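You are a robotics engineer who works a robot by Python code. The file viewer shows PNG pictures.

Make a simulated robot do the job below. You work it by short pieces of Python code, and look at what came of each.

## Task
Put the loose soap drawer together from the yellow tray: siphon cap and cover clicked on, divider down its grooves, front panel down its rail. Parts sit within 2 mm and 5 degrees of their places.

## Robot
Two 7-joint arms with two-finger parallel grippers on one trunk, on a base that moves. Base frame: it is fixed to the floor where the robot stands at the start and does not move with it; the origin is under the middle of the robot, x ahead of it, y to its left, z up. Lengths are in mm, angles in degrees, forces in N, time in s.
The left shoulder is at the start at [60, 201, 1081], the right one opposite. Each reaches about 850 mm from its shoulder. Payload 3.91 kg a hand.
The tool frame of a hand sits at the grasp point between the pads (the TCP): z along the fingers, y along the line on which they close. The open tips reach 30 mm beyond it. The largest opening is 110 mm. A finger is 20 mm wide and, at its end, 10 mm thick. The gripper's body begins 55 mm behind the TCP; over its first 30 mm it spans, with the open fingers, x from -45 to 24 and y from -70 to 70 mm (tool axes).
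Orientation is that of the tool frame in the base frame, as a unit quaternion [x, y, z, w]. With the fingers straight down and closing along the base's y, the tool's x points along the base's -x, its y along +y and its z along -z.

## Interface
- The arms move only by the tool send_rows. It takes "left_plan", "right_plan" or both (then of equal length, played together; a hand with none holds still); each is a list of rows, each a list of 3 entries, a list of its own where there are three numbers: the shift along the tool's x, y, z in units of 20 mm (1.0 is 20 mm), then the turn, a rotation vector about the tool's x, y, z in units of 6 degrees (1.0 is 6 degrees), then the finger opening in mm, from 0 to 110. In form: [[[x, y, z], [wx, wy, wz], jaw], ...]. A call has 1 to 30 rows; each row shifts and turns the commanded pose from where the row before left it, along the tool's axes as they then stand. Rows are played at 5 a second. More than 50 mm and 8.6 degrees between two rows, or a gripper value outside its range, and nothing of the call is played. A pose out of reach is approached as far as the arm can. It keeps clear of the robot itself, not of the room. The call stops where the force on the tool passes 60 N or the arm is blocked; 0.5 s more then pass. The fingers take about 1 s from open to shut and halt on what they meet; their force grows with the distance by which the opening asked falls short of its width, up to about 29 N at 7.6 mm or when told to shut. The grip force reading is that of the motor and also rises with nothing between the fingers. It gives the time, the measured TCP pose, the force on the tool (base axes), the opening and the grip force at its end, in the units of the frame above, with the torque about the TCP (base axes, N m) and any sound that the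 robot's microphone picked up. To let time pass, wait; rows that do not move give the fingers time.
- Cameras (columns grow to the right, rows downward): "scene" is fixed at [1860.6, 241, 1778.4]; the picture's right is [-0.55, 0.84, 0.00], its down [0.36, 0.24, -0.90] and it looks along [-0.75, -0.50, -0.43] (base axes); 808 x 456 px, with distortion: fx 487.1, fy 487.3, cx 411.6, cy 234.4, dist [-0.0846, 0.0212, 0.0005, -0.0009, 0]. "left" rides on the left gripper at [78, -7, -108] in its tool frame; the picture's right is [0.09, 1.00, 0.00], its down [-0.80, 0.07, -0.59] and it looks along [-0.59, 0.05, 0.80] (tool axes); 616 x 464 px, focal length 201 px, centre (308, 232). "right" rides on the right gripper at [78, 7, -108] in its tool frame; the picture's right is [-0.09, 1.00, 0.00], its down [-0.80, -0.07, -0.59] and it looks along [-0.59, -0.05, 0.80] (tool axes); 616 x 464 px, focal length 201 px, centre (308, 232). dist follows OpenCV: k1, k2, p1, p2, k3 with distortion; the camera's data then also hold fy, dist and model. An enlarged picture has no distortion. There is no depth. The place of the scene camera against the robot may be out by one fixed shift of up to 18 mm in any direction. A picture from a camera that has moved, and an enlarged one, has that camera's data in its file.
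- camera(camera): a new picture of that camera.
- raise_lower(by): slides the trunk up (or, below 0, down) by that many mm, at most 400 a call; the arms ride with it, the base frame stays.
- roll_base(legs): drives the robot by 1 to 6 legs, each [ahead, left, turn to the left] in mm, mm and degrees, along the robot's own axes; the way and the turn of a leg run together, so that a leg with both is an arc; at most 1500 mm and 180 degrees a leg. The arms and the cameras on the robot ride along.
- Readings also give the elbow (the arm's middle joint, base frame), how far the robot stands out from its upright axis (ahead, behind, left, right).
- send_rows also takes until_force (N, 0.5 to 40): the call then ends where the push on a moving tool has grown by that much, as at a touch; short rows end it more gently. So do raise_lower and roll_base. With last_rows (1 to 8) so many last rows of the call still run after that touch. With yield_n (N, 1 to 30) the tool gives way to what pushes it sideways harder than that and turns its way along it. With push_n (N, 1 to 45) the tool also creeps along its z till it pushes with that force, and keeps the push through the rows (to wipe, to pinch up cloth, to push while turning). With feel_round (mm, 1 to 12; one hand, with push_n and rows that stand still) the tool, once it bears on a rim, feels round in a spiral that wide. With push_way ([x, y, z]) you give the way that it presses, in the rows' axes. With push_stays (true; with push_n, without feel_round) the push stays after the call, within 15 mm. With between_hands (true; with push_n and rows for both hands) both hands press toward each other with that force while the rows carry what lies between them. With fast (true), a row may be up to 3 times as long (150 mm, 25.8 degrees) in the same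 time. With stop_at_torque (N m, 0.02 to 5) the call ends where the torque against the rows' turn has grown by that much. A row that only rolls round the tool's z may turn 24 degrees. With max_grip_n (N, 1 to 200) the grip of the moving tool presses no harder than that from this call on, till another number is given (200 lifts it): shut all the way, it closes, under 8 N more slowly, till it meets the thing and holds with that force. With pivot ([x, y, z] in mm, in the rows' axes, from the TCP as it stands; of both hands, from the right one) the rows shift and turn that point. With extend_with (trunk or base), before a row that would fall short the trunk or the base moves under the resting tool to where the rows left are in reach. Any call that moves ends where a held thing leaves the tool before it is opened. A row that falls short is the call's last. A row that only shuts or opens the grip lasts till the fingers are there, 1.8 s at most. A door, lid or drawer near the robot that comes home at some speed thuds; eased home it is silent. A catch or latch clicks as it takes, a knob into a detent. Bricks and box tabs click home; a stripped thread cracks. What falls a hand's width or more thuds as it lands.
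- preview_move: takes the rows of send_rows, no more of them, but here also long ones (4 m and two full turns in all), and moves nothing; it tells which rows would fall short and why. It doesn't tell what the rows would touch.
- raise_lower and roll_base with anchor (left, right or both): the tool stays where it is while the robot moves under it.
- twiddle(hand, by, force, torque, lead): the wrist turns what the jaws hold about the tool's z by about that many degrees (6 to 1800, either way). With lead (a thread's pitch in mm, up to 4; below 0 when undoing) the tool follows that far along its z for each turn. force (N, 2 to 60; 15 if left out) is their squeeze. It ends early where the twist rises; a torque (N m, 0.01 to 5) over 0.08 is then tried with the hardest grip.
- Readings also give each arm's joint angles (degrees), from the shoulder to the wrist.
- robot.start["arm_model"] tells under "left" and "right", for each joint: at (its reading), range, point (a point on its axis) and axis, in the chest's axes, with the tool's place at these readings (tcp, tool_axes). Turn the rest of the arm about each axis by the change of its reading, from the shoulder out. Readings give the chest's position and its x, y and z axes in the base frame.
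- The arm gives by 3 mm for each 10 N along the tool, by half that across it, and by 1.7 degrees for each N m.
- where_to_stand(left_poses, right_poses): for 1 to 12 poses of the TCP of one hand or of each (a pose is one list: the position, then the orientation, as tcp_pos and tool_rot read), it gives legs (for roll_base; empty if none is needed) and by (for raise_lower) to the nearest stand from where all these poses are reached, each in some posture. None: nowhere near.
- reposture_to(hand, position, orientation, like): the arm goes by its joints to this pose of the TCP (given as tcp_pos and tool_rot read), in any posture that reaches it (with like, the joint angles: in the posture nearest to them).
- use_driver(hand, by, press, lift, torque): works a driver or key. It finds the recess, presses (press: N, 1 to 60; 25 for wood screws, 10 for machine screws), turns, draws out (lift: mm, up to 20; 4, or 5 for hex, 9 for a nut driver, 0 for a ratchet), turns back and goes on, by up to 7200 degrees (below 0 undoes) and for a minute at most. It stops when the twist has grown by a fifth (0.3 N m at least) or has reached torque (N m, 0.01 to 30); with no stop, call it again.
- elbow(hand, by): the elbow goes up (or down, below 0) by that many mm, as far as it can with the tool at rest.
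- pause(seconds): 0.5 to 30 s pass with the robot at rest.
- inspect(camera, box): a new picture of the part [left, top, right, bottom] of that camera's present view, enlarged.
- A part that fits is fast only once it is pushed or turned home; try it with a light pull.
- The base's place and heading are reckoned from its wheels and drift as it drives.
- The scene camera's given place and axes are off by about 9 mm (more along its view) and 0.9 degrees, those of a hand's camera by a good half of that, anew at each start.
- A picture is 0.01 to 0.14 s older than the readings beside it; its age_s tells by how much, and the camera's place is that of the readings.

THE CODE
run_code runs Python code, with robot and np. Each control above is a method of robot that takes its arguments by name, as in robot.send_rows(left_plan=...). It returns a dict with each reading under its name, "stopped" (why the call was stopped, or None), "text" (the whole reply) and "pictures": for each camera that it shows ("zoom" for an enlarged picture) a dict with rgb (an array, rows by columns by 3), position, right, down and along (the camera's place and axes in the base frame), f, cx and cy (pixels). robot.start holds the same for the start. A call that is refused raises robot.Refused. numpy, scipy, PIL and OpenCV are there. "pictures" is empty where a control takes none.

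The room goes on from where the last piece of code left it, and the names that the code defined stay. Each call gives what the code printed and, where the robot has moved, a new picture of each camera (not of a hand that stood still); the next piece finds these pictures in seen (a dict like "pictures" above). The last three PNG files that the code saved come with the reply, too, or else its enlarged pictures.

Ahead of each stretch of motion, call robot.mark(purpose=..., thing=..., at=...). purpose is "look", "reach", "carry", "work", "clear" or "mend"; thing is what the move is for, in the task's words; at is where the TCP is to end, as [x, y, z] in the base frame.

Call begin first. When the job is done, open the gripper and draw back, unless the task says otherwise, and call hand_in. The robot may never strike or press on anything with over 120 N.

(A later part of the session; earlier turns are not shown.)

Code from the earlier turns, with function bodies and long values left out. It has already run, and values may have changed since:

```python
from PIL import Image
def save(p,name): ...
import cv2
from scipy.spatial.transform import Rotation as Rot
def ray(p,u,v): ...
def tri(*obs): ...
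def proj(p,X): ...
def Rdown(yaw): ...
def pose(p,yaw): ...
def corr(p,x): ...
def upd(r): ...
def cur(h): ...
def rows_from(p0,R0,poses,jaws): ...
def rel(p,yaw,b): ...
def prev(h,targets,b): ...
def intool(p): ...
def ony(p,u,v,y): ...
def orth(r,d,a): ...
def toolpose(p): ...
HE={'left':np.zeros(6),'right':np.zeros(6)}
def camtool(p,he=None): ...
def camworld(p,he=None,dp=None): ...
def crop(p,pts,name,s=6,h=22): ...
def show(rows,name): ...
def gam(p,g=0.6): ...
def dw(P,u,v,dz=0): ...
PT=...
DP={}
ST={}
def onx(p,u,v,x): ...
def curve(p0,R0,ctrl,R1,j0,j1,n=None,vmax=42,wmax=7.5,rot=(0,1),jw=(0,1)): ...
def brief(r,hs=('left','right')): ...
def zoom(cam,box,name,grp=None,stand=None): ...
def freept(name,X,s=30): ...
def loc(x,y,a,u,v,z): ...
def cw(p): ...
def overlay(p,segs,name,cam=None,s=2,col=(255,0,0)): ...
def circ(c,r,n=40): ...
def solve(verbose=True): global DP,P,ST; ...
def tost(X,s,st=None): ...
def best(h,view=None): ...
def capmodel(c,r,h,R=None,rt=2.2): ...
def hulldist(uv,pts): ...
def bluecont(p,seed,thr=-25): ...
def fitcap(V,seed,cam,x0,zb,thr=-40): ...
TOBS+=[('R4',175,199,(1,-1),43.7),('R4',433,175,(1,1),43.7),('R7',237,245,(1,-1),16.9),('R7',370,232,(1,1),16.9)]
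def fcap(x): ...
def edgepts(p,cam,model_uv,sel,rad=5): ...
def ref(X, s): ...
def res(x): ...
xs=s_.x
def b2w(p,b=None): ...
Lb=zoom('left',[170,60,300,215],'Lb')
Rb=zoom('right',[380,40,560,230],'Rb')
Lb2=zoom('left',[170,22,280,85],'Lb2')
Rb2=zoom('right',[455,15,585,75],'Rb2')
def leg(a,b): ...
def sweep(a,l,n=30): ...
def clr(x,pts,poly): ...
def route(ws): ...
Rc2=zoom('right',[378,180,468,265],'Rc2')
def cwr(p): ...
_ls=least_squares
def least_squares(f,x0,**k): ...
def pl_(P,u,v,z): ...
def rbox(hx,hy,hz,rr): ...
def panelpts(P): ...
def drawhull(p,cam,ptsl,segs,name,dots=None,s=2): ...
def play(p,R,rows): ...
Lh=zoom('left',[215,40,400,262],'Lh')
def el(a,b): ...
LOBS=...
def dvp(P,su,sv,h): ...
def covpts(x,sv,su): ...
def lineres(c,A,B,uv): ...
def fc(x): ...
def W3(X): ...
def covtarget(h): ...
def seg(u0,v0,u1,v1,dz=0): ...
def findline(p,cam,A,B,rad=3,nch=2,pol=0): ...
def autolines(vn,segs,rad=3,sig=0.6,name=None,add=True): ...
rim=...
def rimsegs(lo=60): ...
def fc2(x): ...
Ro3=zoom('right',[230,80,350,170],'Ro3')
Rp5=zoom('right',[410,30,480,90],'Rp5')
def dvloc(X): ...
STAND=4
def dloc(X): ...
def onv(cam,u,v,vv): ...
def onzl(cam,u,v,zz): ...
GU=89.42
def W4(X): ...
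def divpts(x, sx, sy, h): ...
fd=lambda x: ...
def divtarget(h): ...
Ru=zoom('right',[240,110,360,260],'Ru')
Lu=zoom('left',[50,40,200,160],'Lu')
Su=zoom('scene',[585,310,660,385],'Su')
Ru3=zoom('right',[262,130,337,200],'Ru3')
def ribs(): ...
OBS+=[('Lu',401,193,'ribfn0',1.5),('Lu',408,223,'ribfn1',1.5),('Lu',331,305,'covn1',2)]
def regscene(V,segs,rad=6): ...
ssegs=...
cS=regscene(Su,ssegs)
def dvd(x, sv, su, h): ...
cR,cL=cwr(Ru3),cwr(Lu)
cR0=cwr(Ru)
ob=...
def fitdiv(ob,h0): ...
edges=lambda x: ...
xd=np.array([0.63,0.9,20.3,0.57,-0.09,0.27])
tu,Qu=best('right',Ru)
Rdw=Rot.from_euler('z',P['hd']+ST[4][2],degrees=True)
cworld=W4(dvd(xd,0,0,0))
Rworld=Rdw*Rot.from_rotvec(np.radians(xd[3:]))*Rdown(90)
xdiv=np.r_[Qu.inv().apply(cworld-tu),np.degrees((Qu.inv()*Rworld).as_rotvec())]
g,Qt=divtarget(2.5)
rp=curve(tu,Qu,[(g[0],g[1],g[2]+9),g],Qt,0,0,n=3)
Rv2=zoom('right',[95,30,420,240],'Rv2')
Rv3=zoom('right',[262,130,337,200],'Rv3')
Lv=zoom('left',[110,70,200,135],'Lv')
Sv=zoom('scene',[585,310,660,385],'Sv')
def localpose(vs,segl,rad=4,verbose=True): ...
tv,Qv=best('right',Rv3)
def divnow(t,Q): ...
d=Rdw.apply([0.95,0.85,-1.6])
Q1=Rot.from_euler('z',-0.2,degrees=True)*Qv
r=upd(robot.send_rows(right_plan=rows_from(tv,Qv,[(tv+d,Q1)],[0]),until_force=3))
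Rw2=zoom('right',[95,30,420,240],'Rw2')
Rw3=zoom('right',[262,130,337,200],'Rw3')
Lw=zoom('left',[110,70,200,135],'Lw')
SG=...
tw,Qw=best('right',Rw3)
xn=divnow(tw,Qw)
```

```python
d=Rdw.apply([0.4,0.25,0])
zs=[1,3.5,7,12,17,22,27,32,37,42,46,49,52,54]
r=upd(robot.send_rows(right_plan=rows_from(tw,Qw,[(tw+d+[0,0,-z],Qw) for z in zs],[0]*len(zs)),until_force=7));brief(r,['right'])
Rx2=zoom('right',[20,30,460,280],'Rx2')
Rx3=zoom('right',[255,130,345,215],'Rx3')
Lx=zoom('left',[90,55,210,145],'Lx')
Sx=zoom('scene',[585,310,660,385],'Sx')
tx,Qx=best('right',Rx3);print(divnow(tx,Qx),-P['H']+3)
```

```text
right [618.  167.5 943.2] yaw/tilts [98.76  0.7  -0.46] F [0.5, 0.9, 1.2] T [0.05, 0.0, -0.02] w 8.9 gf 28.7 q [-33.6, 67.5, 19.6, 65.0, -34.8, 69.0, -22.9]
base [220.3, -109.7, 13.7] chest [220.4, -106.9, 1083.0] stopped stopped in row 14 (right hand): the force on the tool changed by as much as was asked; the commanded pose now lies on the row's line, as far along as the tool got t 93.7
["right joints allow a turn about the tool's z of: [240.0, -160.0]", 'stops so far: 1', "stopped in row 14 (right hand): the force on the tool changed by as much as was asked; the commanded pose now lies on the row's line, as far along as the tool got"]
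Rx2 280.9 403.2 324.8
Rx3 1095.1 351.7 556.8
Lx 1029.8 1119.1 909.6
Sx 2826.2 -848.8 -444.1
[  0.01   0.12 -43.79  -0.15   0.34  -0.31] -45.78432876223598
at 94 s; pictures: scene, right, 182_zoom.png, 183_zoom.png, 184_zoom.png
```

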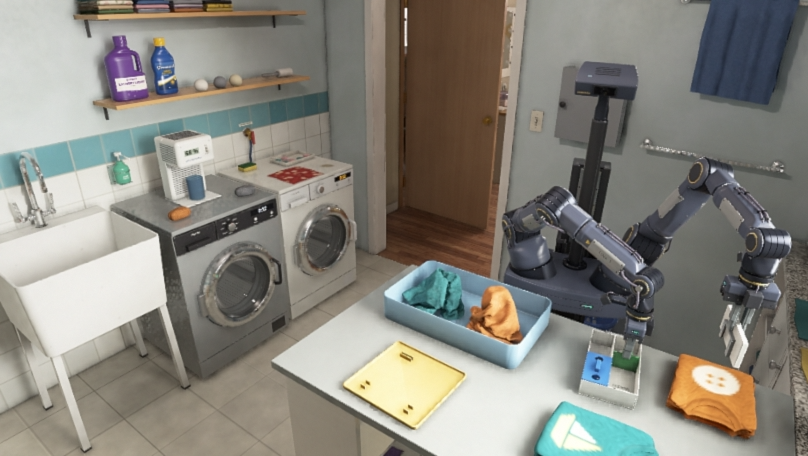

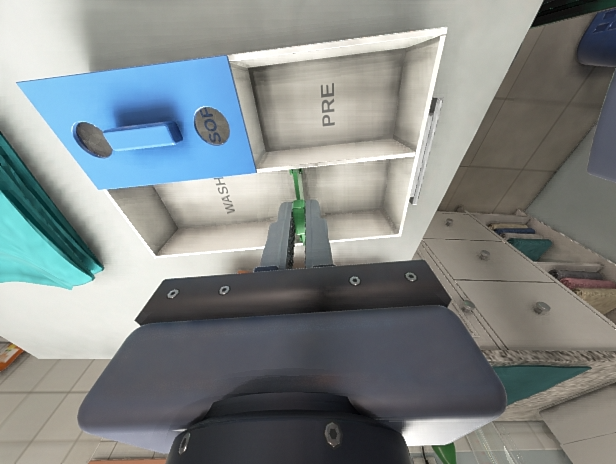

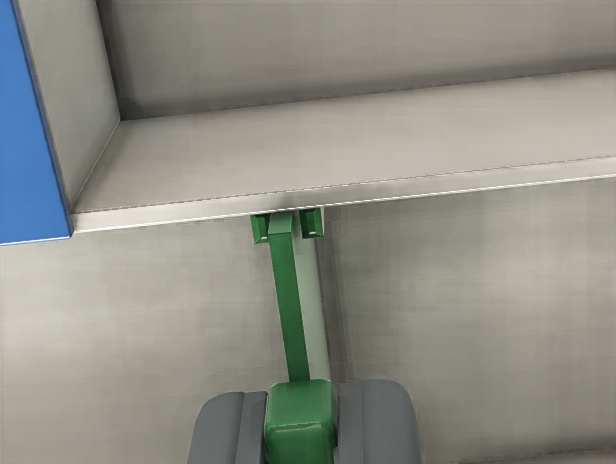

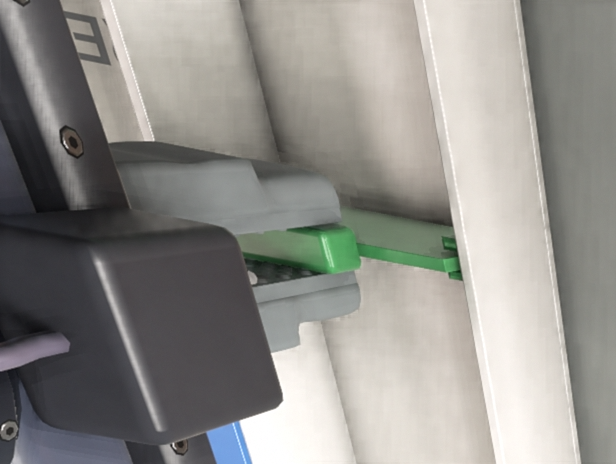

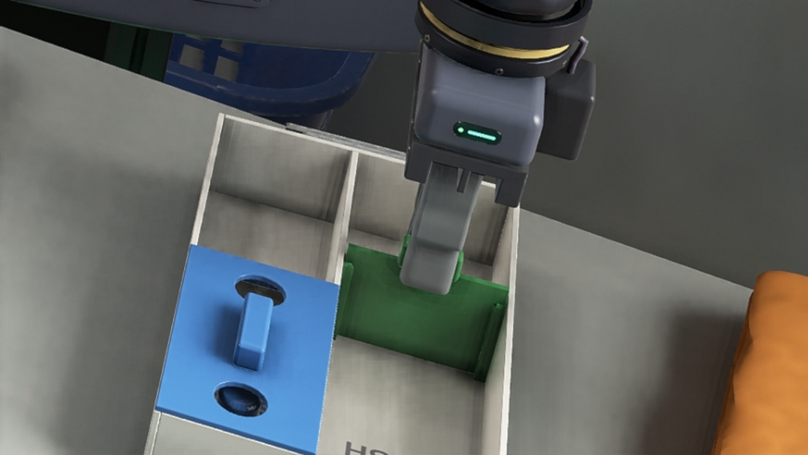

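```python
localpose([Rx3,Rx2],[[seg(98,'mv+t/2',112,'mv+t/2'),seg(50,'mv+t/2',80,'mv+t/2')],[seg(5,0,112,0),seg(5,'W',65,'W'),seg(125,'W',235,'W'),seg('Lg',72,'Lg',135),seg(0,3,0,22),seg('t',72,'t',132)]],rad=6)
tx,Qx=best('right',Rx3);xn=divnow(tx,Qx);print(xn)
c=cwr(Rx3)
print('floor corner',onv(c,120,121,P['mv']-1.5), 'from Ro3',onv(cwr(Ro3),507,195,P['mv']-1.5),onv(cwr(Ro3),160,230,3))
print('floor tri',dloc(tri((c,120,121),(cwr(Ro3),507,195))[0]))
print('rib foot tri',dloc(tri((cwr(Ru3),349,380),(cwr(Rp5),108,235))[0]),dloc(tri((cwr(Ru3),363,379),(cwr(Rp5),114,195))[0]))
Sx2=zoom('scene',[603,335,653,380],'Sx2')
cS=regscene(Sx,[seg(5,0,112,0),seg(100,'W',200,'W'),seg(0,3,0,25),seg(125,0.2,235,0.2,2.3),seg(125,'mv+t/2-0.2',235,'mv+t/2-0.2',2.3)])
cS2=dict(cS);cS2.update(f=Sx2['f'],cx=Sx2['cx'],cy=Sx2['cy'])
drawhull(gam(Sx2,0.6),cS2,[],[],'a.png',s=2)
drawhull(gam(Sx2,0.6),cS2,[],edges(xn)[1:]+[seg(GU+4.9,'W-8',GU+4.9,'W-3','-H+3')(P),seg(GU+4.9,'mv+1.5',GU+4.9,'mv+6.5','-H+3')(P)],'b.png',s=2)
```

```text
Rx [ 0.61 -0.19 -0.64 -0.   -0.05  0.27] [-0.  -0.2  0.3 -0.1  0.1 -0.1  0.3  0.3  0.2 -0.   0.1  0.1  0.1 -0.1 -0.1 -0.1]
[  0.64  -0.19 -44.43  -0.16   0.3   -0.04]
floor corner [118.51  63.19 -45.75] from Ro3 [118.37  63.19 -41.8 ] [118.73   3.   -45.73]
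floor tri [119.15  63.84 -48.64]
rib foot tri [ 87.76 130.17 -42.4 ] [ 84.9  130.09 -42.25]
Sx2 4683.8 -1726.8 -983.2
scene shift [ 0.51 -0.26 -1.61] [ 1.7  0.5  0.7 -0.3  0.   0.  -1.9 -0.3  0.4 -2. ]
at 94 s; pictures: a.png, b.png
```

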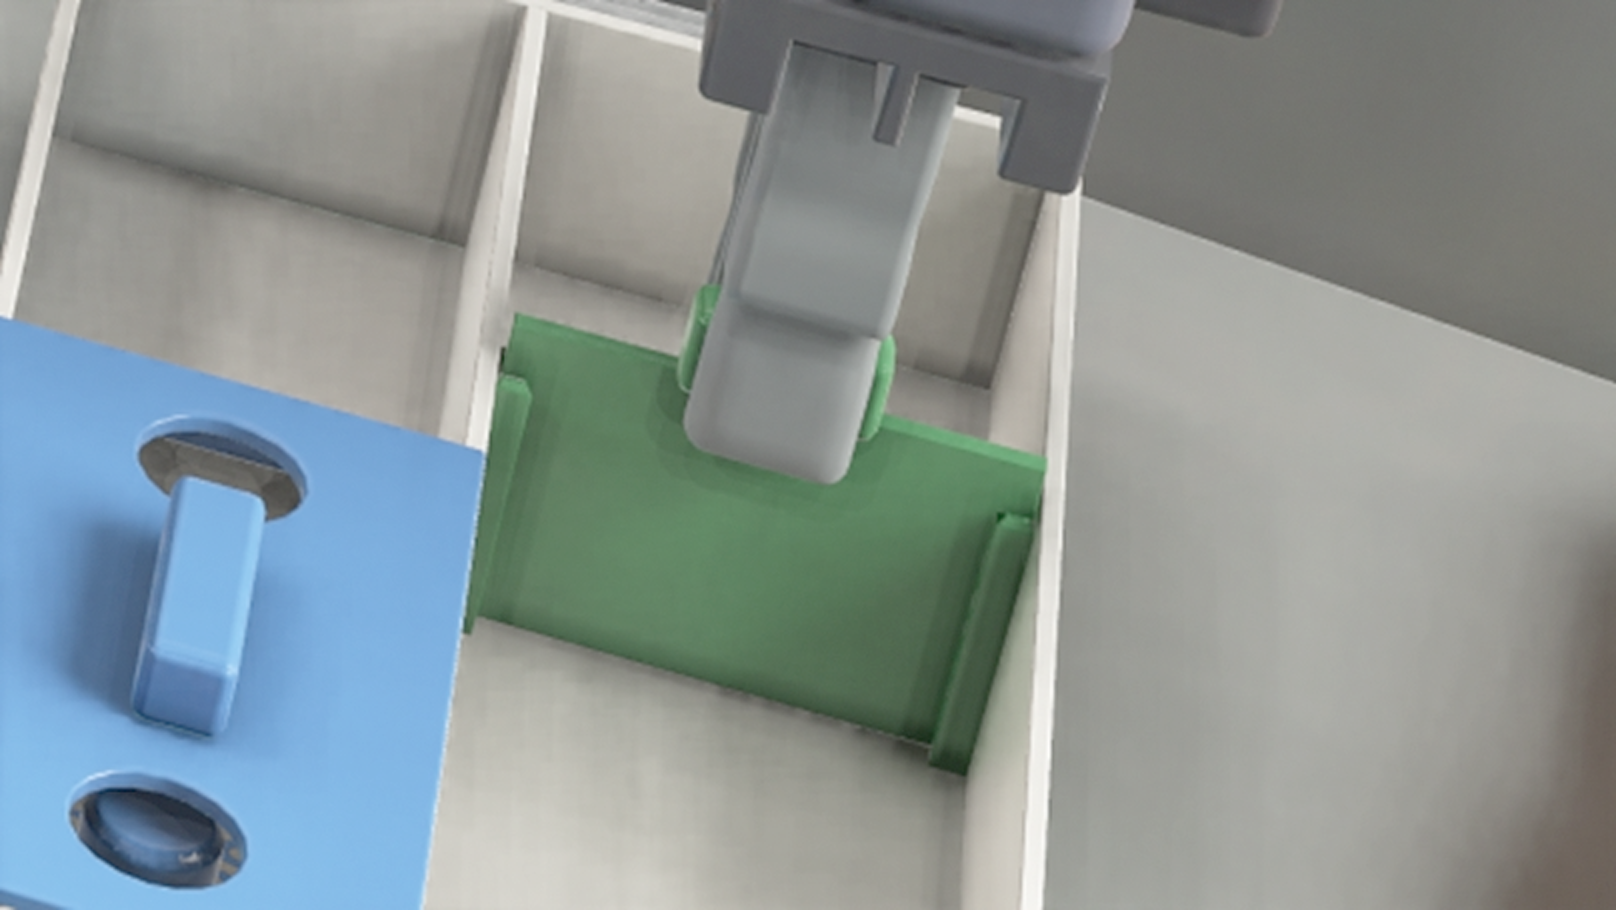

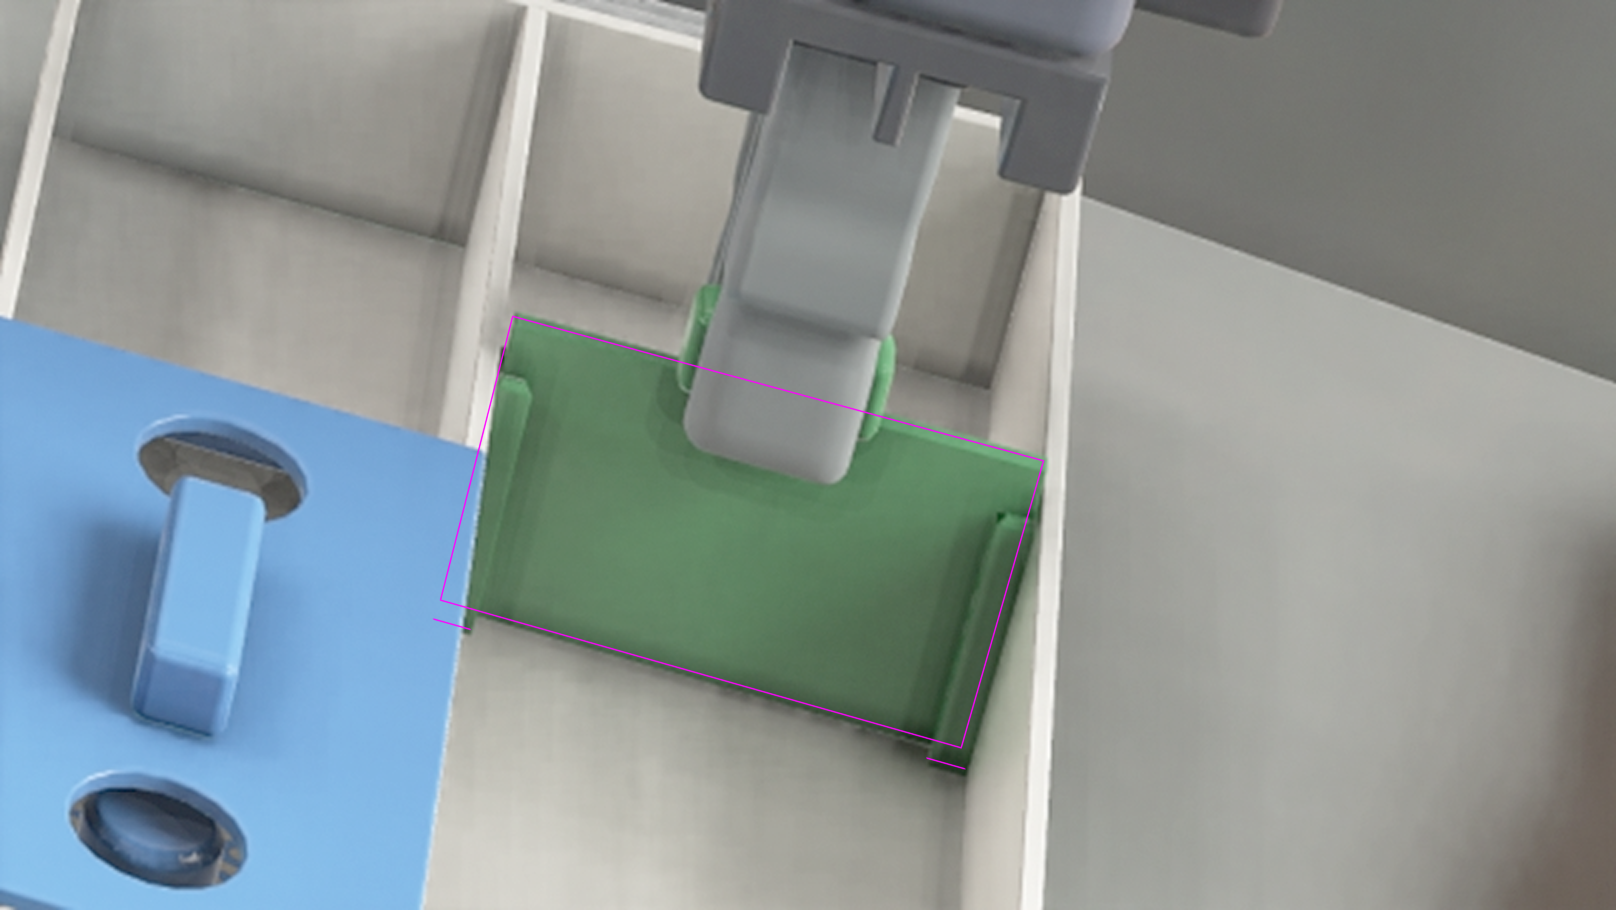

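```python
r=upd(robot.send_rows(right_plan=[[[0,0,2.5/20],[0,0,0],0]]*2,until_force=12));brief(r,['right'])
Ry2=zoom('right',[20,30,460,280],'Ry2')
Ry3=zoom('right',[255,130,345,215],'Ry3')
Sy2=zoom('scene',[603,335,653,380],'Sy2')
localpose([Ry3,Ry2],[[seg(98,'mv+t/2',112,'mv+t/2'),seg(50,'mv+t/2',80,'mv+t/2')],[seg(5,0,112,0),seg(5,'W',65,'W'),seg(125,'W',235,'W'),seg('Lg',72,'Lg',135),seg(0,3,0,22),seg('t',72,'t',132)]],rad=6)
ty,Qy=best('right',Ry3);print(divnow(ty,Qy))
drawhull(gam(Sy2,0.6),cS2,[],edges(xn)[1:]+[seg(GU+4.9,'W-8',GU+4.9,'W-3','-H+3')(P),seg(GU+4.9,'mv+1.5',GU+4.9,'mv+6.5','-H+3')(P)],'b.png',s=2)
Ry4=zoom('right',[390,85,460,215],'Ry4');save(Ry4,'c.png')
```

```text
right [618.4 167.7 943.2] yaw/tilts [98.76  0.7  -0.46] F [-0.6, -0.4, 0.7] T [0.01, -0.01, 0.0] w 8.9 gf 29.3 q [-33.6, 67.6, 19.6, 64.8, -34.7, 69.1, -23.0]
base [220.3, -109.7, 13.7] chest [220.3, -106.9, 1082.9] stopped stopped in row 2 (right hand): the force on the tool changed by as much as was asked; the commanded pose now lies on the row's line, as far along as the tool got t 95.1
["right joints allow a turn about the tool's z of: [240.0, -160.0]", 'stops so far: 1', "stopped in row 2 (right hand): the force on the tool changed by as much as was asked; the commanded pose now lies on the row's line, as far along as the tool got"]
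Ry2 280.9 403.2 324.8
Ry3 1095.1 351.7 556.8
Sy2 4683.8 -1726.8 -983.2
Ry [ 0.19 -0.24 -0.65 -0.01 -0.03  0.31] [-0.2 -0.2  0.3  0.   0.  -0.   0.2  0.2  0.2  0.   0.   0.1  0.   0.  -0.1 -0. ]
[  0.61  -0.   -44.45  -0.17   0.32  -0.  ]
Ry4 716.0 -109.6 524.7
at 95 s; pictures: scene, b.png, c.png
```

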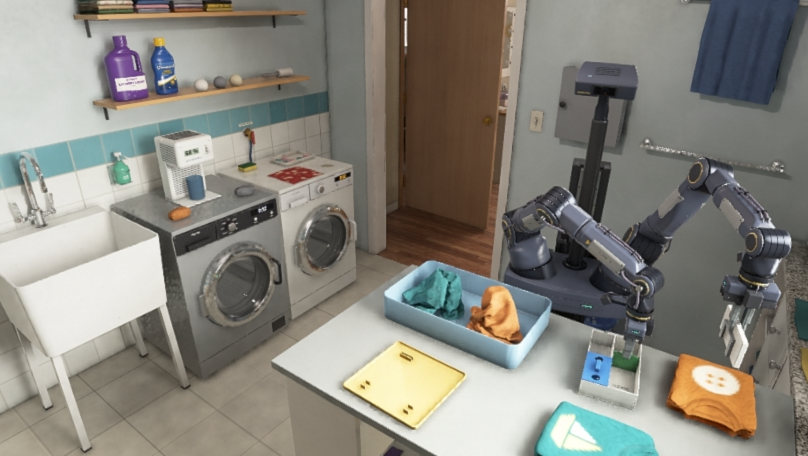

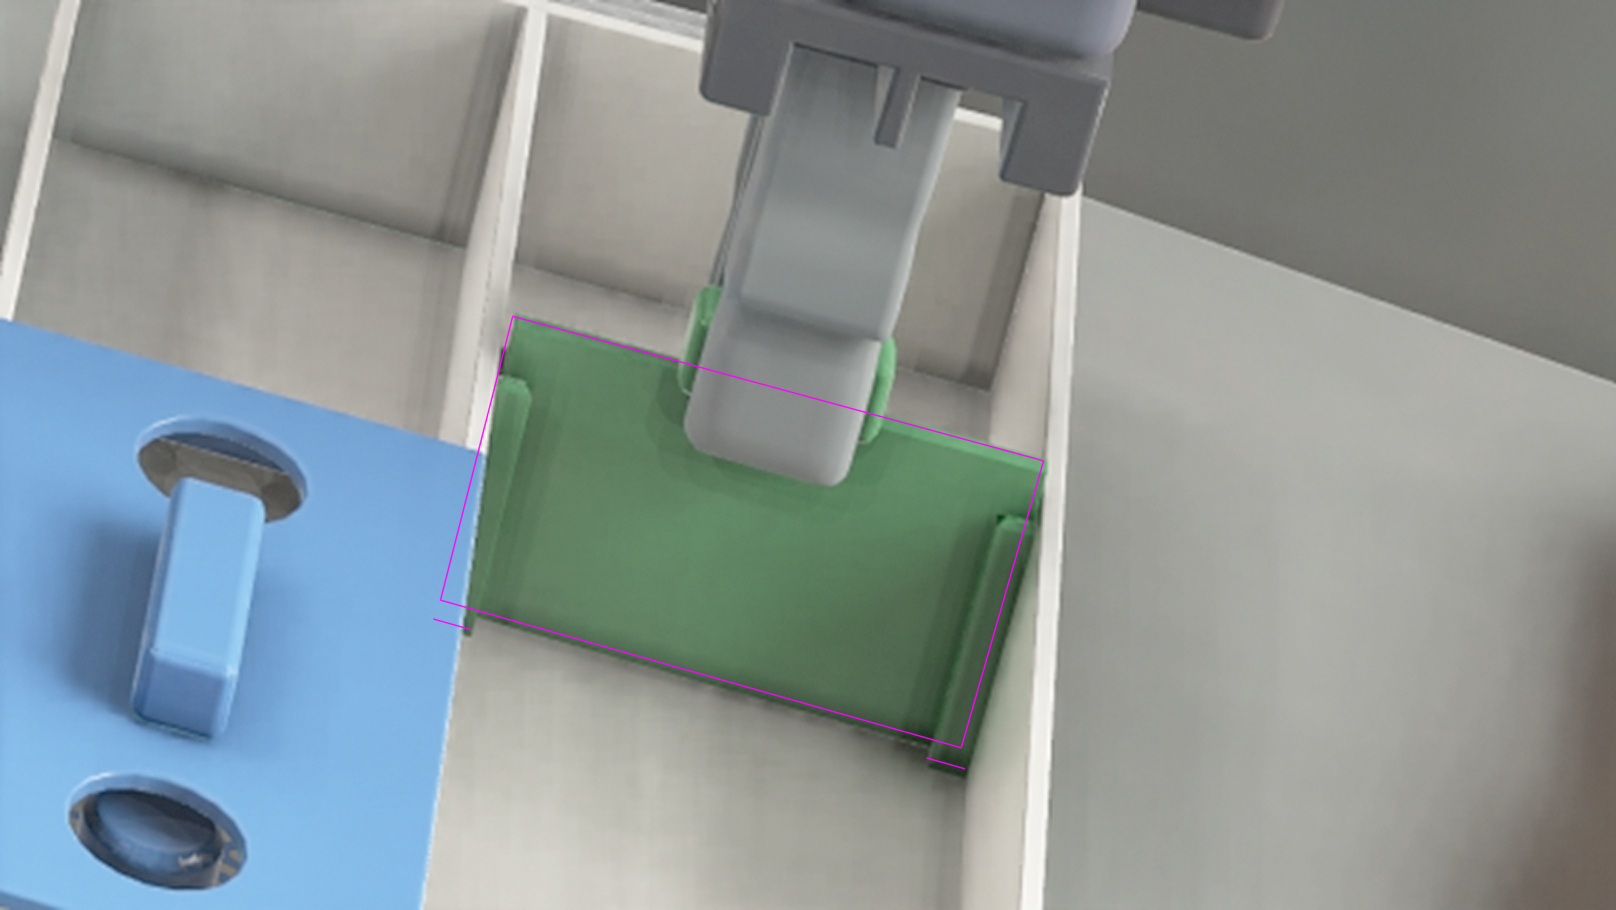

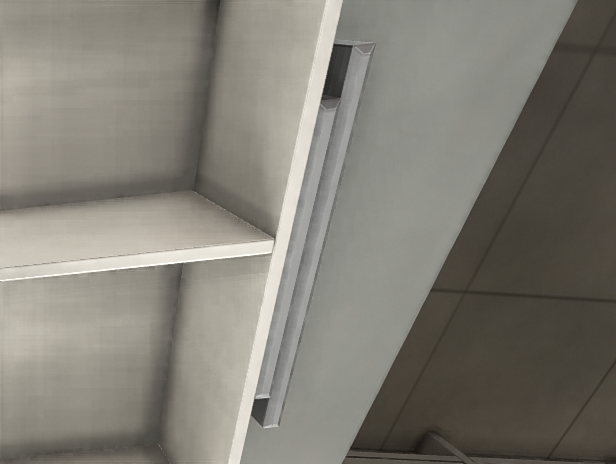

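```python
for V in (Lb,Lb2): V['grp']='Lb'
for V in (Rb,Rb2): V['grp']='Rb'
localpose([Lb2,Lb],[[seg('t',10,'t',55),seg('t',75,'t',130)],[seg(10,0,230,0),seg(10,'W-t',180,'W-t'),seg(10,'mv-t/2',110,'mv-t/2'),seg('cu+t/2',16,'cu+t/2',58)]],rad=5)
localpose([Rb2,Rb],[[seg(0,5,0,18),seg(0,125,0,136)],[seg(20,'W',230,'W'),seg('Lg-t',70,'Lg-t',130),seg(20,'mv-t/2',110,'mv-t/2'),seg(20,'t',110,'t')]],rad=5)
a,b_,c=cwr(Rb2),cwr(Lb2),cwr(Ry4)
for n,ob_ in dict(head0_out=[(a,187,171),(b_,53,171),(c,376,43)],head0_in=[(a,177,193),(b_,57,194),(c,353,46)],head1_out=[(a,490,181),(b_,426,265),(c,279,427)],head1_in=[(a,478,201),(b_,424,287),(c,262,427)],neck0=[(a,213,195),(b_,98,205),(c,339,98)],neck1=[(a,444,202),(b_,388,277),(c,268,398)],plate0=[(a,66,129),(b_,104,112)],plate1=[(a,394,140),(b_,503,213)]).items():
    X,e=tri(*ob_);print(n,dloc(X),e)
def ploc(X): return Rot.from_euler('z',-P['pna'],degrees=True).apply(np.array(X)-[P['pnx'],P['pny'],P['trz']])
def onu(cam,u,v,uu):
    o,d=ray(cam,u,v);o=ploc(o);d=Rot.from_euler('z',-P['pna'],degrees=True).apply(d);return o+d*(uu-o[0])/d[0]
cc=cwr(Rc2);uo=P['pnt']/2+P['chd']
print(uo,'near: outer',onu(cc,148,135,uo),onu(cc,199,207,uo),'seam',onu(cc,145,153,uo),'lip',onu(cc,141,173,uo),onu(cc,184,234,uo),' far: lip',onu(cc,113,299,uo),onu(cc,149,369,uo),'seam',onu(cc,110,314,uo),'outer',onu(cc,107,324,uo))
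im=cv2.resize(np.asarray(gam(Rc2,0.6)['rgb'])[120:420,90:240],None,fx=4,fy=4,interpolation=cv2.INTER_CUBIC);Image.fromarray(im).save('a.png')
im=cv2.resize(np.asarray(Lb2['rgb'])[140:330,30:520],None,fx=3,fy=3,interpolation=cv2.INTER_CUBIC);Image.fromarray(im).save('b.png')
```

```text
Lb [ 0.23 -0.42 -0.55  0.02 -0.   -0.05] [-0.2 -0.2  0.1  0.1 -0.4 -0.2  0.4  0.4  0.  -0.   0.2  0.2]
Rb [ 0.31  0.78  0.26  0.02 -0.02  0.02] [ 0.2 -0.   0.  -0.2 -0.   0.   0.2  0.   0.4  0.4 -0.6 -0.4]
head0_out [-7.74 31.81 -0.48] [0.13 0.11 0.15]
head0_in [-4.05 31.86 -0.85] [0.06 0.14 0.18]
head1_out [ -7.92 107.69  -1.13] [0.26 0.16 0.2 ]
head1_in [ -4.15 107.36  -1.2 ] [0.43 0.21 0.31]
neck0 [-3.77 40.08 -0.36] [0.33 0.23 0.44]
neck1 [-4.09 99.68 -1.58] [0.29 0.22 0.46]
plate0 [-21.64  24.22 -43.96] [0.2 0.2]
plate1 [-22.11 115.24 -44.54] [0.08 0.08]
14.629198698267796 near: outer [ 14.63 -46.26   0.87] [ 14.63 -45.35  49.08] seam [ 14.63 -39.01   1.56] lip [ 14.63 -30.49   1.81] [ 14.63 -30.9   43.84]  far: lip [14.63 30.16  1.05] [14.63 31.74 43.15] seam [14.63 37.87  1.25] outer [14.63 43.81  0.48]
at 95 s; pictures: a.png, b.png
```

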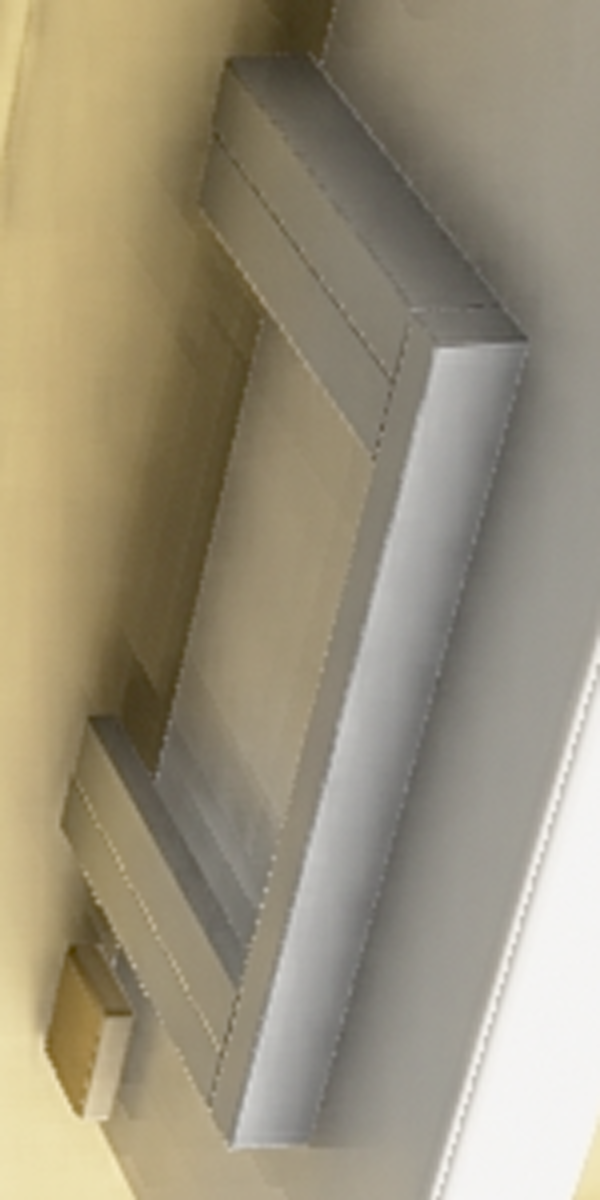

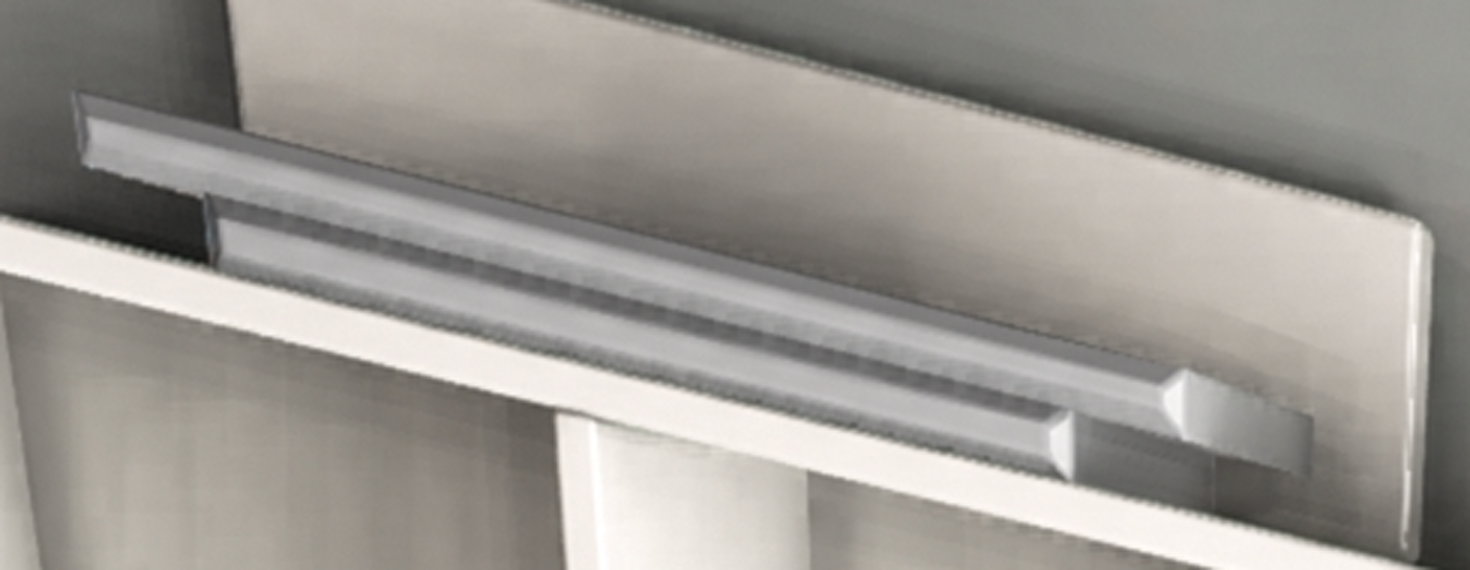

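```python
Lz=zoom('left',[215,40,400,262],'Lz')
print('panel moved in hand?',[ (round(k,1)) for _,k,g_ in findline(Lz,camtool(Lz),[70,7,13],[20,7,13],rad=5)],[ (round(k,1)) for _,k,g_ in findline(Lh,camtool(Lh),[70,7,13],[20,7,13],rad=5)])
xpan=np.array([0,0,82.,0,0,0]);RU,RV=-15.3,69.75
def pantarget(h):
    c=W4(dw(P,RU,RV,h));Rw=Rdown(90+P['hd']+ST[STAND][2])
    Rt=Rw*Rot.from_rotvec(np.radians(xpan[3:6])).inv();return c-Rt.apply(xpan[:3]),Rt
g,Qt=pantarget(22);print(g)
robot.mark(purpose='clear',thing='divider',at=[770,70,1060])
r=upd(robot.send_rows(right_plan=[[[0,0,0],[0,0,0],24]]));brief(r,['right'])
assert r['right_grip_width']>18
robot.mark(purpose='carry',thing='front panel',at=[float(g[0]),float(g[1]),float(g[2]-66)])
p0,R0=best('right');pl,Rl=best('left',Lz)
rp=curve(p0,R0,[p0+[0,0,110],(775,70,1060)],R0,24,24,vmax=38)
lp=curve(pl,Rl,[(520,270,1100),(g[0],g[1],1080),g],Qt,0,0,vmax=36,wmax=8,rot=(0,0.85))
lp=[[[0,0,0],[0,0,0],0]]*2+lp;rp+=[[[0,0,0],[0,0,0],24]]*(len(lp)-len(rp))
a_,b_=play(pl,Rl,lp),play(p0,R0,rp);print(np.c_[a_,b_,np.linalg.norm(a_-b_,axis=1)].round())
pv=robot.preview_move(left_plan=lp,right_plan=rp)['text'];print(len(rp),pv);assert 'every row' in pv
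r=upd(robot.send_rows(left_plan=lp,right_plan=rp));brief(r)
```

```text
Lz 419.3 309.0 401.3
panel moved in hand? [np.float64(0.0), np.float64(0.4)] [np.float64(-0.8), np.float64(-1.6)]
[ 519.62  119.49 1013.29]
right [618.5 166.8 942.5] yaw/tilts [99.08  0.3  -0.35] F [-0.2, 0.8, 0.2] T [-0.01, 0.05, 0.01] w 23.7 gf 0.1 q [-33.7, 67.4, 19.4, 65.4, -34.9, 68.5, -22.7]
base [220.3, -109.7, 13.7] chest [220.4, -106.9, 1083.0] stopped None t 96.0
["right joints allow a turn about the tool's z of: [240.0, -160.0]", 'stops so far: 1']
[[ 609.  390. 1115.  619.  167.  951.  277.]
 [ 609.  390. 1115.  623.  165.  974.  266.]
 [ 607.  388. 1115.  637.  156. 1005.  258.]
 [ 602.  380. 1114.  660.  142. 1029.  260.]
 [ 594.  368. 1113.  688.  124. 1044.  270.]
 [ 583.  350. 1110.  718.  106. 1053.  285.]
 [ 572.  328. 1107.  748.   87. 1058.  303.]
 [ 561.  305. 1104.  768.   74. 1060.  313.]
 [ 552.  282. 1100.  775.   70. 1060.  310.]
 [ 544.  258. 1095.  775.   70. 1060.  300.]
 [ 537.  234. 1090.  775.   70. 1060.  291.]
 [ 531.  211. 1084.  775.   70. 1060.  282.]
 [ 527.  187. 1076.  775.   70. 1060.  275.]
 [ 523.  164. 1066.  775.   70. 1060.  269.]
 [ 521.  142. 1053.  775.   70. 1060.  264.]
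 [ 520.  128. 1038.  775.   70. 1060.  262.]
 [ 520.  121. 1025.  775.   70. 1060.  263.]
 [ 520.  120. 1016.  775.   70. 1060.  264.]
 [ 520.  119. 1013.  775.   70. 1060.  264.]]
19 every row is in reach
left [ 519.7  119.3 1013.2] yaw/tilts [99.24  0.16 -0.01] F [0.0, -0.6, -1.8] T [0.0, -0.02, 0.01] w 13.2 gf 29.2 q [-31.8, 13.7, -14.9, 121.2, -19.7, 53.4, 115.6]
right [ 775.2   68.6 1058.4] yaw/tilts [99.01  0.14 -0.34] F [-0.7, -0.3, 1.1] T [-0.01, -0.02, -0.01] w 23.7 gf 0.0 q [-22.6, 61.8, 19.0, 43.5, -33.3, 89.2, -47.4]
base [220.3, -109.7, 13.7] chest [221.0, -108.4, 1081.9] stopped None t 100.3
["left joints allow a turn about the tool's z of: [300.0, -60.0]", "right joints allow a turn about the tool's z of: [230.0, -130.0]", 'stops so far: 1']
at 100 s; pictures: scene, right, left, 193_zoom.png
```

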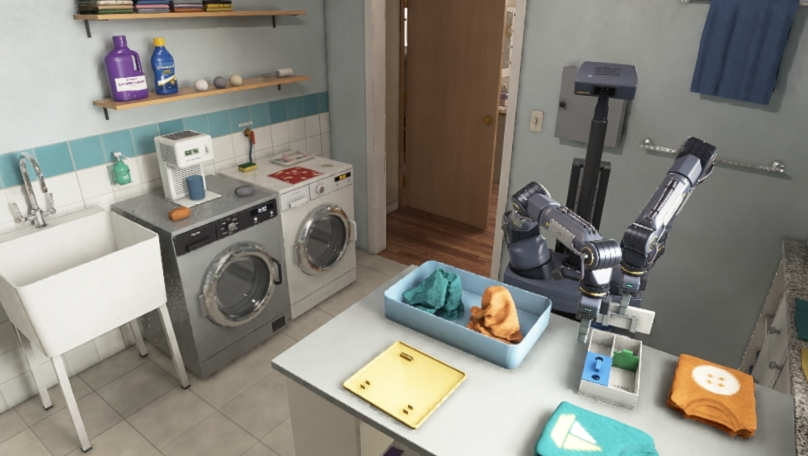

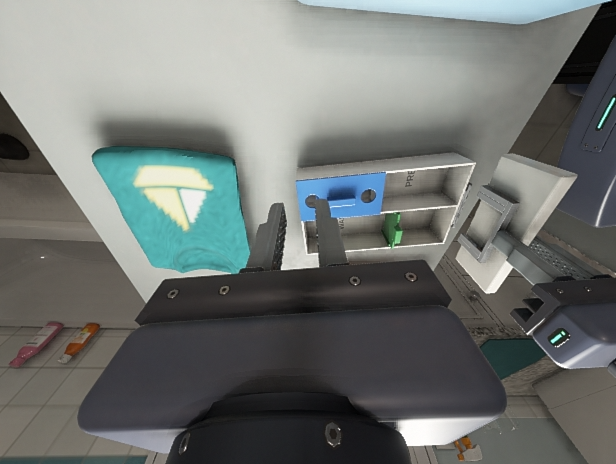

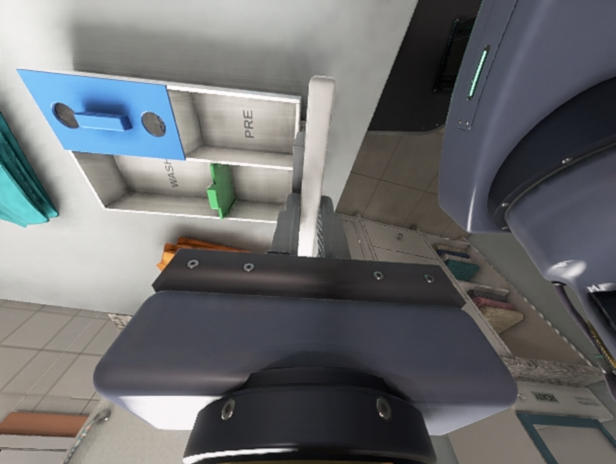

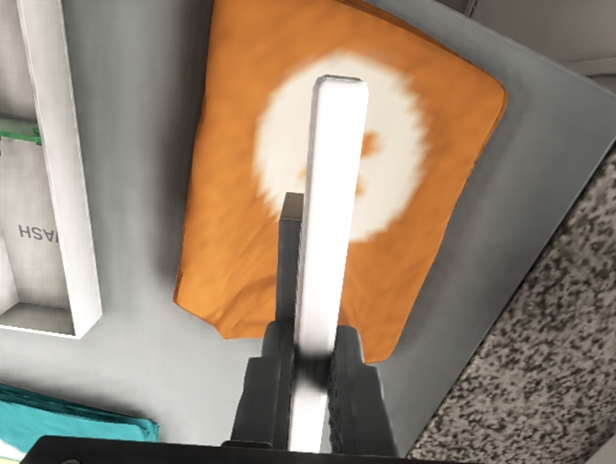

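```python
STAND=5;ST[5]=ST[4]+[0.4,0,0]
LA=zoom('left',[10,55,350,265],'LA')
LA2=zoom('left',[265,85,340,200],'LA2')
RA2=zoom('right',[290,140,500,275],'RA2')
RA=zoom('right',[430,160,535,275],'RA')
SA=zoom('scene',[590,298,665,360],'SA')
save(LA2,'a.png');save(RA,'b.png');save(SA,'c.png')
```

```text
LA 363.5 539.9 362.4
LA2 809.4 330.2 593.1
RA2 588.5 52.8 303.9
RA 809.4 -396.1 290.5
SA 3426.2 -1149.4 -452.9
at 100 s; pictures: a.png, b.png, c.png
```

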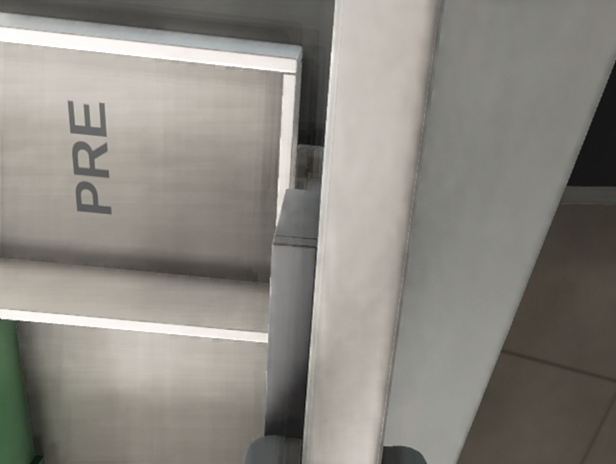

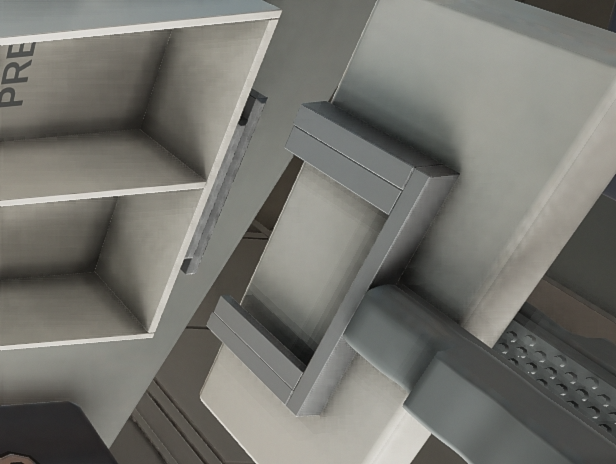

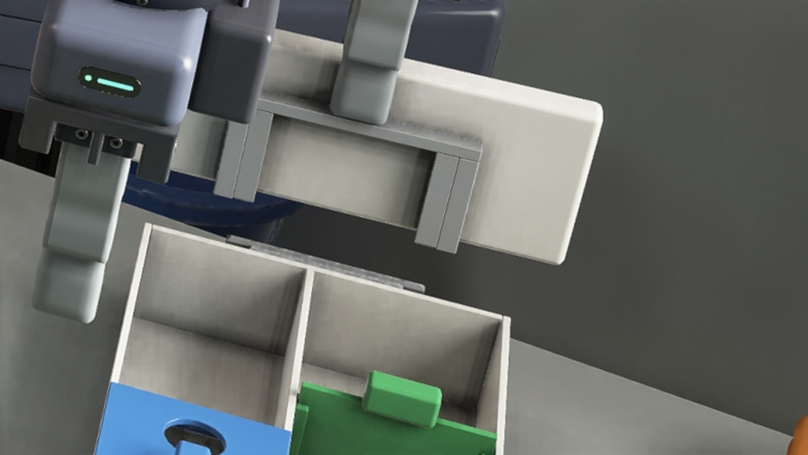

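```python
OBS+=[('LA2',300,59,'c00',1.5),('LA2',281,73,'cin',1.5),('RA',281,10,'c00',1.5),('RA',153,339,'c01',1.5),('RA',205,186,'mid0',1.5)]
PT['cin']=lambda P:dw(P,P['t'],P['t'])
sol=solve(False)
n0=len(LOBS)
autolines('LA2',[seg(5,'t',70,'t'),seg(15,'mv+t/2',75,'mv+t/2'),seg(15,'mv-t/2',75,'mv-t/2'),seg('t',6,'t',35),seg(0,4,0,16)],rad=3.5)
autolines('LA',[seg(100,'W',235,'W'),seg(20,'W',75,'W'),seg('Lg',72,'Lg',135),seg('Lg',3,'Lg',62,2.3)],rad=2.5)
autolines('RA',[seg(5,'W',60,'W'),seg(5,'W-t',60,'W-t'),seg(8,'mv+t/2',70,'mv+t/2'),seg(8,'mv-t/2',70,'mv-t/2'),seg(0,4,0,22),seg(0,115,0,135),seg(8,'t',70,'t')],rad=3)
autolines('RA2',[seg(100,'W',180,'W'),seg('Lg',3,'Lg',62,2.3)],rad=2.5)
sol=solve(False);print(ST[5],DP['LA'],DP['RA'],HE,np.round(sol.fun[2*len(OBS+TOBS)+n0:2*len(OBS+TOBS)+len(LOBS)],1))
def rail(): return [[dw(P,u,v,-1) for u,v in((-4,31.75),(-8,31.75),(-8,107.75),(-4,107.75),(-4,31.75))],[dw(P,u,v,-1) for u,v in((0,39.75),(-4,39.75),(-4,99.75),(0,99.75))]]
cS=regscene(SA,[seg(5,0,112,0),seg(10,'W',80,'W'),seg(0,3,0,25),seg(0,115,0,136),seg('t',8,'t',60),seg(10,'mv-t/2',110,'mv-t/2'),seg('cu-t/2',3,'cu-t/2',62,2.3)],rad=5)
CH=dict(w=45.4,s=38.5,l=30.6,d=7.8,h=49.2,b=44.)
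def chp(x,du,v,h): # du from the panel's back face
    q=Rot.from_rotvec(np.radians(x[3:6])).apply([du+7,v,h])+x[:3];return dw(P,RU+q[0],RV+q[1],q[2])
cL,cR=cwr(LA2),cwr(RA)
obp=[(cL,('d','-w','0'),(287,189),1),(cL,('d','-w','h'),(271,244),1),(cL,('0','-w','h'),(315,247),1.5),
(cR,('d','-w','0'),(303,103),1),(cR,('0','-w','0'),(332,102),1.5),(cR,('d','-s','0'),(293,126),1),(cR,('d','-l','0'),(284,149),1),(cR,('d','l','0'),(221,296),1),(cR,('d','s','0'),(214,311),1),(cR,('d','w','0'),(206,327),1),
(cR,('d','-w','h'),(430,177),1),(cR,('0','-w','h'),(459,174),1),(cR,('d','w','h'),(297,416),1),(cR,('d','-l','b'),(389,215),1),(cR,('d','l','b'),(303,373),1),
(cS,('d','-w','0'),(213,193),1.2),(cS,('d','-l','0'),(253,202),1.2),(cS,('d','l','0'),(415,242),1.2),(cS,('d','w','0'),(456,253),1.2),(cS,('d','l','b'),(437,152),1.2),(cS,('d','-l','b'),(273,113),1.2)]
def fitpan(ob,extra=None):
    def f(y):
        C_=dict(zip(CH,y[6:]));return np.r_[np.concatenate([(proj(c,chp(y,*[eval(e,{},C_) for e in k]))[0]-uv)/sg for c,k,uv,sg in ob]),(y[6:]-list(CH.values()))/0.5]
    s=_ls(f,np.r_[0,0,22,0,0,0,list(CH.values())]);print(s.x,np.round(s.fun[:-6],1));return s.x
y=fitpan(obp);fitpan(obp[:15]);fitpan(obp[:3]+obp[15:])
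def chedges(y):
    C_=dict(zip(CH,y[6:]));w,l,d,h,b=[C_[k] for k in 'wldhb']
    return [[chp(y,d,v,z) for v,z in((-w,0),(-w,h),(w,h),(w,0),(l,0),(l,b),(-l,b),(-l,0),(-w,0))],[chp(y,0,-85,0),chp(y,0,85,0)],[chp(y,0,-w,0),chp(y,0,-w,h),chp(y,0,w,h)]]
drawhull(LA2,cL,[],chedges(y)[:1]+[[chp(y,-14,-60,67.5),chp(y,-14,0,67.5)],[chp(y,0,-60,67.5),chp(y,0,0,67.5)]]+rail()+[rim[10](P),rim[11](P)],'a.png');drawhull(RA,cR,[],chedges(y)+rail()+[rim[10](P),rim[11](P)],'b.png');drawhull(SA,cS,[],chedges(y)+rail()+[rim[10](P),rim[11](P)],'c.png')
```

```text
LA2 0 [(np.float64(-0.9), 67), (np.float64(-0.9), 52)]; LA2 1 [(np.float64(0.7), 51), (np.float64(0.7), 84)]; LA2 2 [(np.float64(1.9), 56), (np.float64(1.9), 56)]; LA2 3 [(np.float64(0.1), 71), (np.float64(-0.1), 88)]; LA2 4 [(np.float64(-0.5), 68), (np.float64(-0.5), 66)]; 
LA 0 []; LA 1 []; LA 2 []; LA 3 []; 
RA 0 [(np.float64(-0.6), 61), (np.float64(-0.6), 59)]; RA 1 [(np.float64(0.2), 67), (np.float64(0.2), 69)]; RA 2 [(np.float64(-0.8), 80), (np.float64(-1.0), 72)]; RA 3 [(np.float64(-0.2), 64), (np.float64(-0.2), 57)]; RA 4 [(np.float64(0.4), 76), (np.float64(0.4), 75)]; RA 5 [(np.float64(-0.2), 63), (np.float64(-0.2), 63)]; RA 6 [(np.float64(-2.0), 86), (np.float64(-2.2), 78)]; 
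RA2 0 [(np.float64(-0.5), 60), (np.float64(-0.5), 50)]; RA2 1 [(np.float64(-0.3), 26), (np.float64(-0.5), 27)]; 
[-23.82 -23.8    0.86] [ 0.38 -0.28 -0.79 -0.01  0.   -0.01] [-0.38  0.28 -0.1  -0.01  0.   -0.  ] {'left': array([ 3.2 , -0.79, -9.32,  0.11, -0.14, -0.03]), 'right': array([ 6.38,  5.8 , -5.59, -0.62, -0.16,  0.44])} [-0.7 -0.3 -0.6 -0.3  1.   1.2  0.3  0.1 -0.3 -0.2 -0.6 -0.4  0.5  0.7 -0.2 -0.3  0.5  0.8  0.2  0.3 -0.1 -0.  -0.7 -0.8 -0.1  0.1  0.1 -0.1]
scene shift [ 1.16 -0.96 -0.85] [ 0.1 -1.3  0.7 -0.1  0.3  0.3 -0.3 -0.5 -0.5 -0.5  0.5 -0.3  0.5  0.5]
[ 0.18 -0.87 22.98  0.2   0.66  0.45 45.94 38.3  30.61  7.75 49.1  43.9 ] [-0.4  0.3  0.5 -0.5  0.7  0.4 -0.2  1.  -2.6 -0.3  0.4 -0.   0.2 -1.6 -0.  -1.   0.1  0.2  1.4 -0.3 -0.4 -0.2  0.8  0.1 -1.5  1.5 -0.6  0.4 -0.1
  0.4  0.2 -0.6 -0.2  0.  -0.7 -0.3 -0.6 -1.   0.3 -0.3  0.4 -0. ]
[ 0.34 -1.   23.21  0.3   0.68  0.3  45.75 38.22 30.47  7.75 49.04 43.89] [-0.5  0.5  0.2 -0.8  0.5  0.3 -0.   1.3 -2.5 -0.   0.7 -0.   0.4 -1.4  0.1 -1.1  0.1  0.2  1.4 -0.4 -0.2 -0.2  0.9  0.2 -1.4  1.1 -0.3  0.4  0.1
  0.2]
[ 0.38 -0.75 22.89  0.25  0.82  0.23 45.95 38.5  30.68  7.68 49.28 44.02] [-0.1  0.4  0.  -0.6  0.1  0.5  0.3 -0.3 -0.2  0.3 -0.5  0.2 -0.5 -0.5  0.5  0.1  0.3  0.1]
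at 100 s; pictures: a.png, b.png, c.png
```

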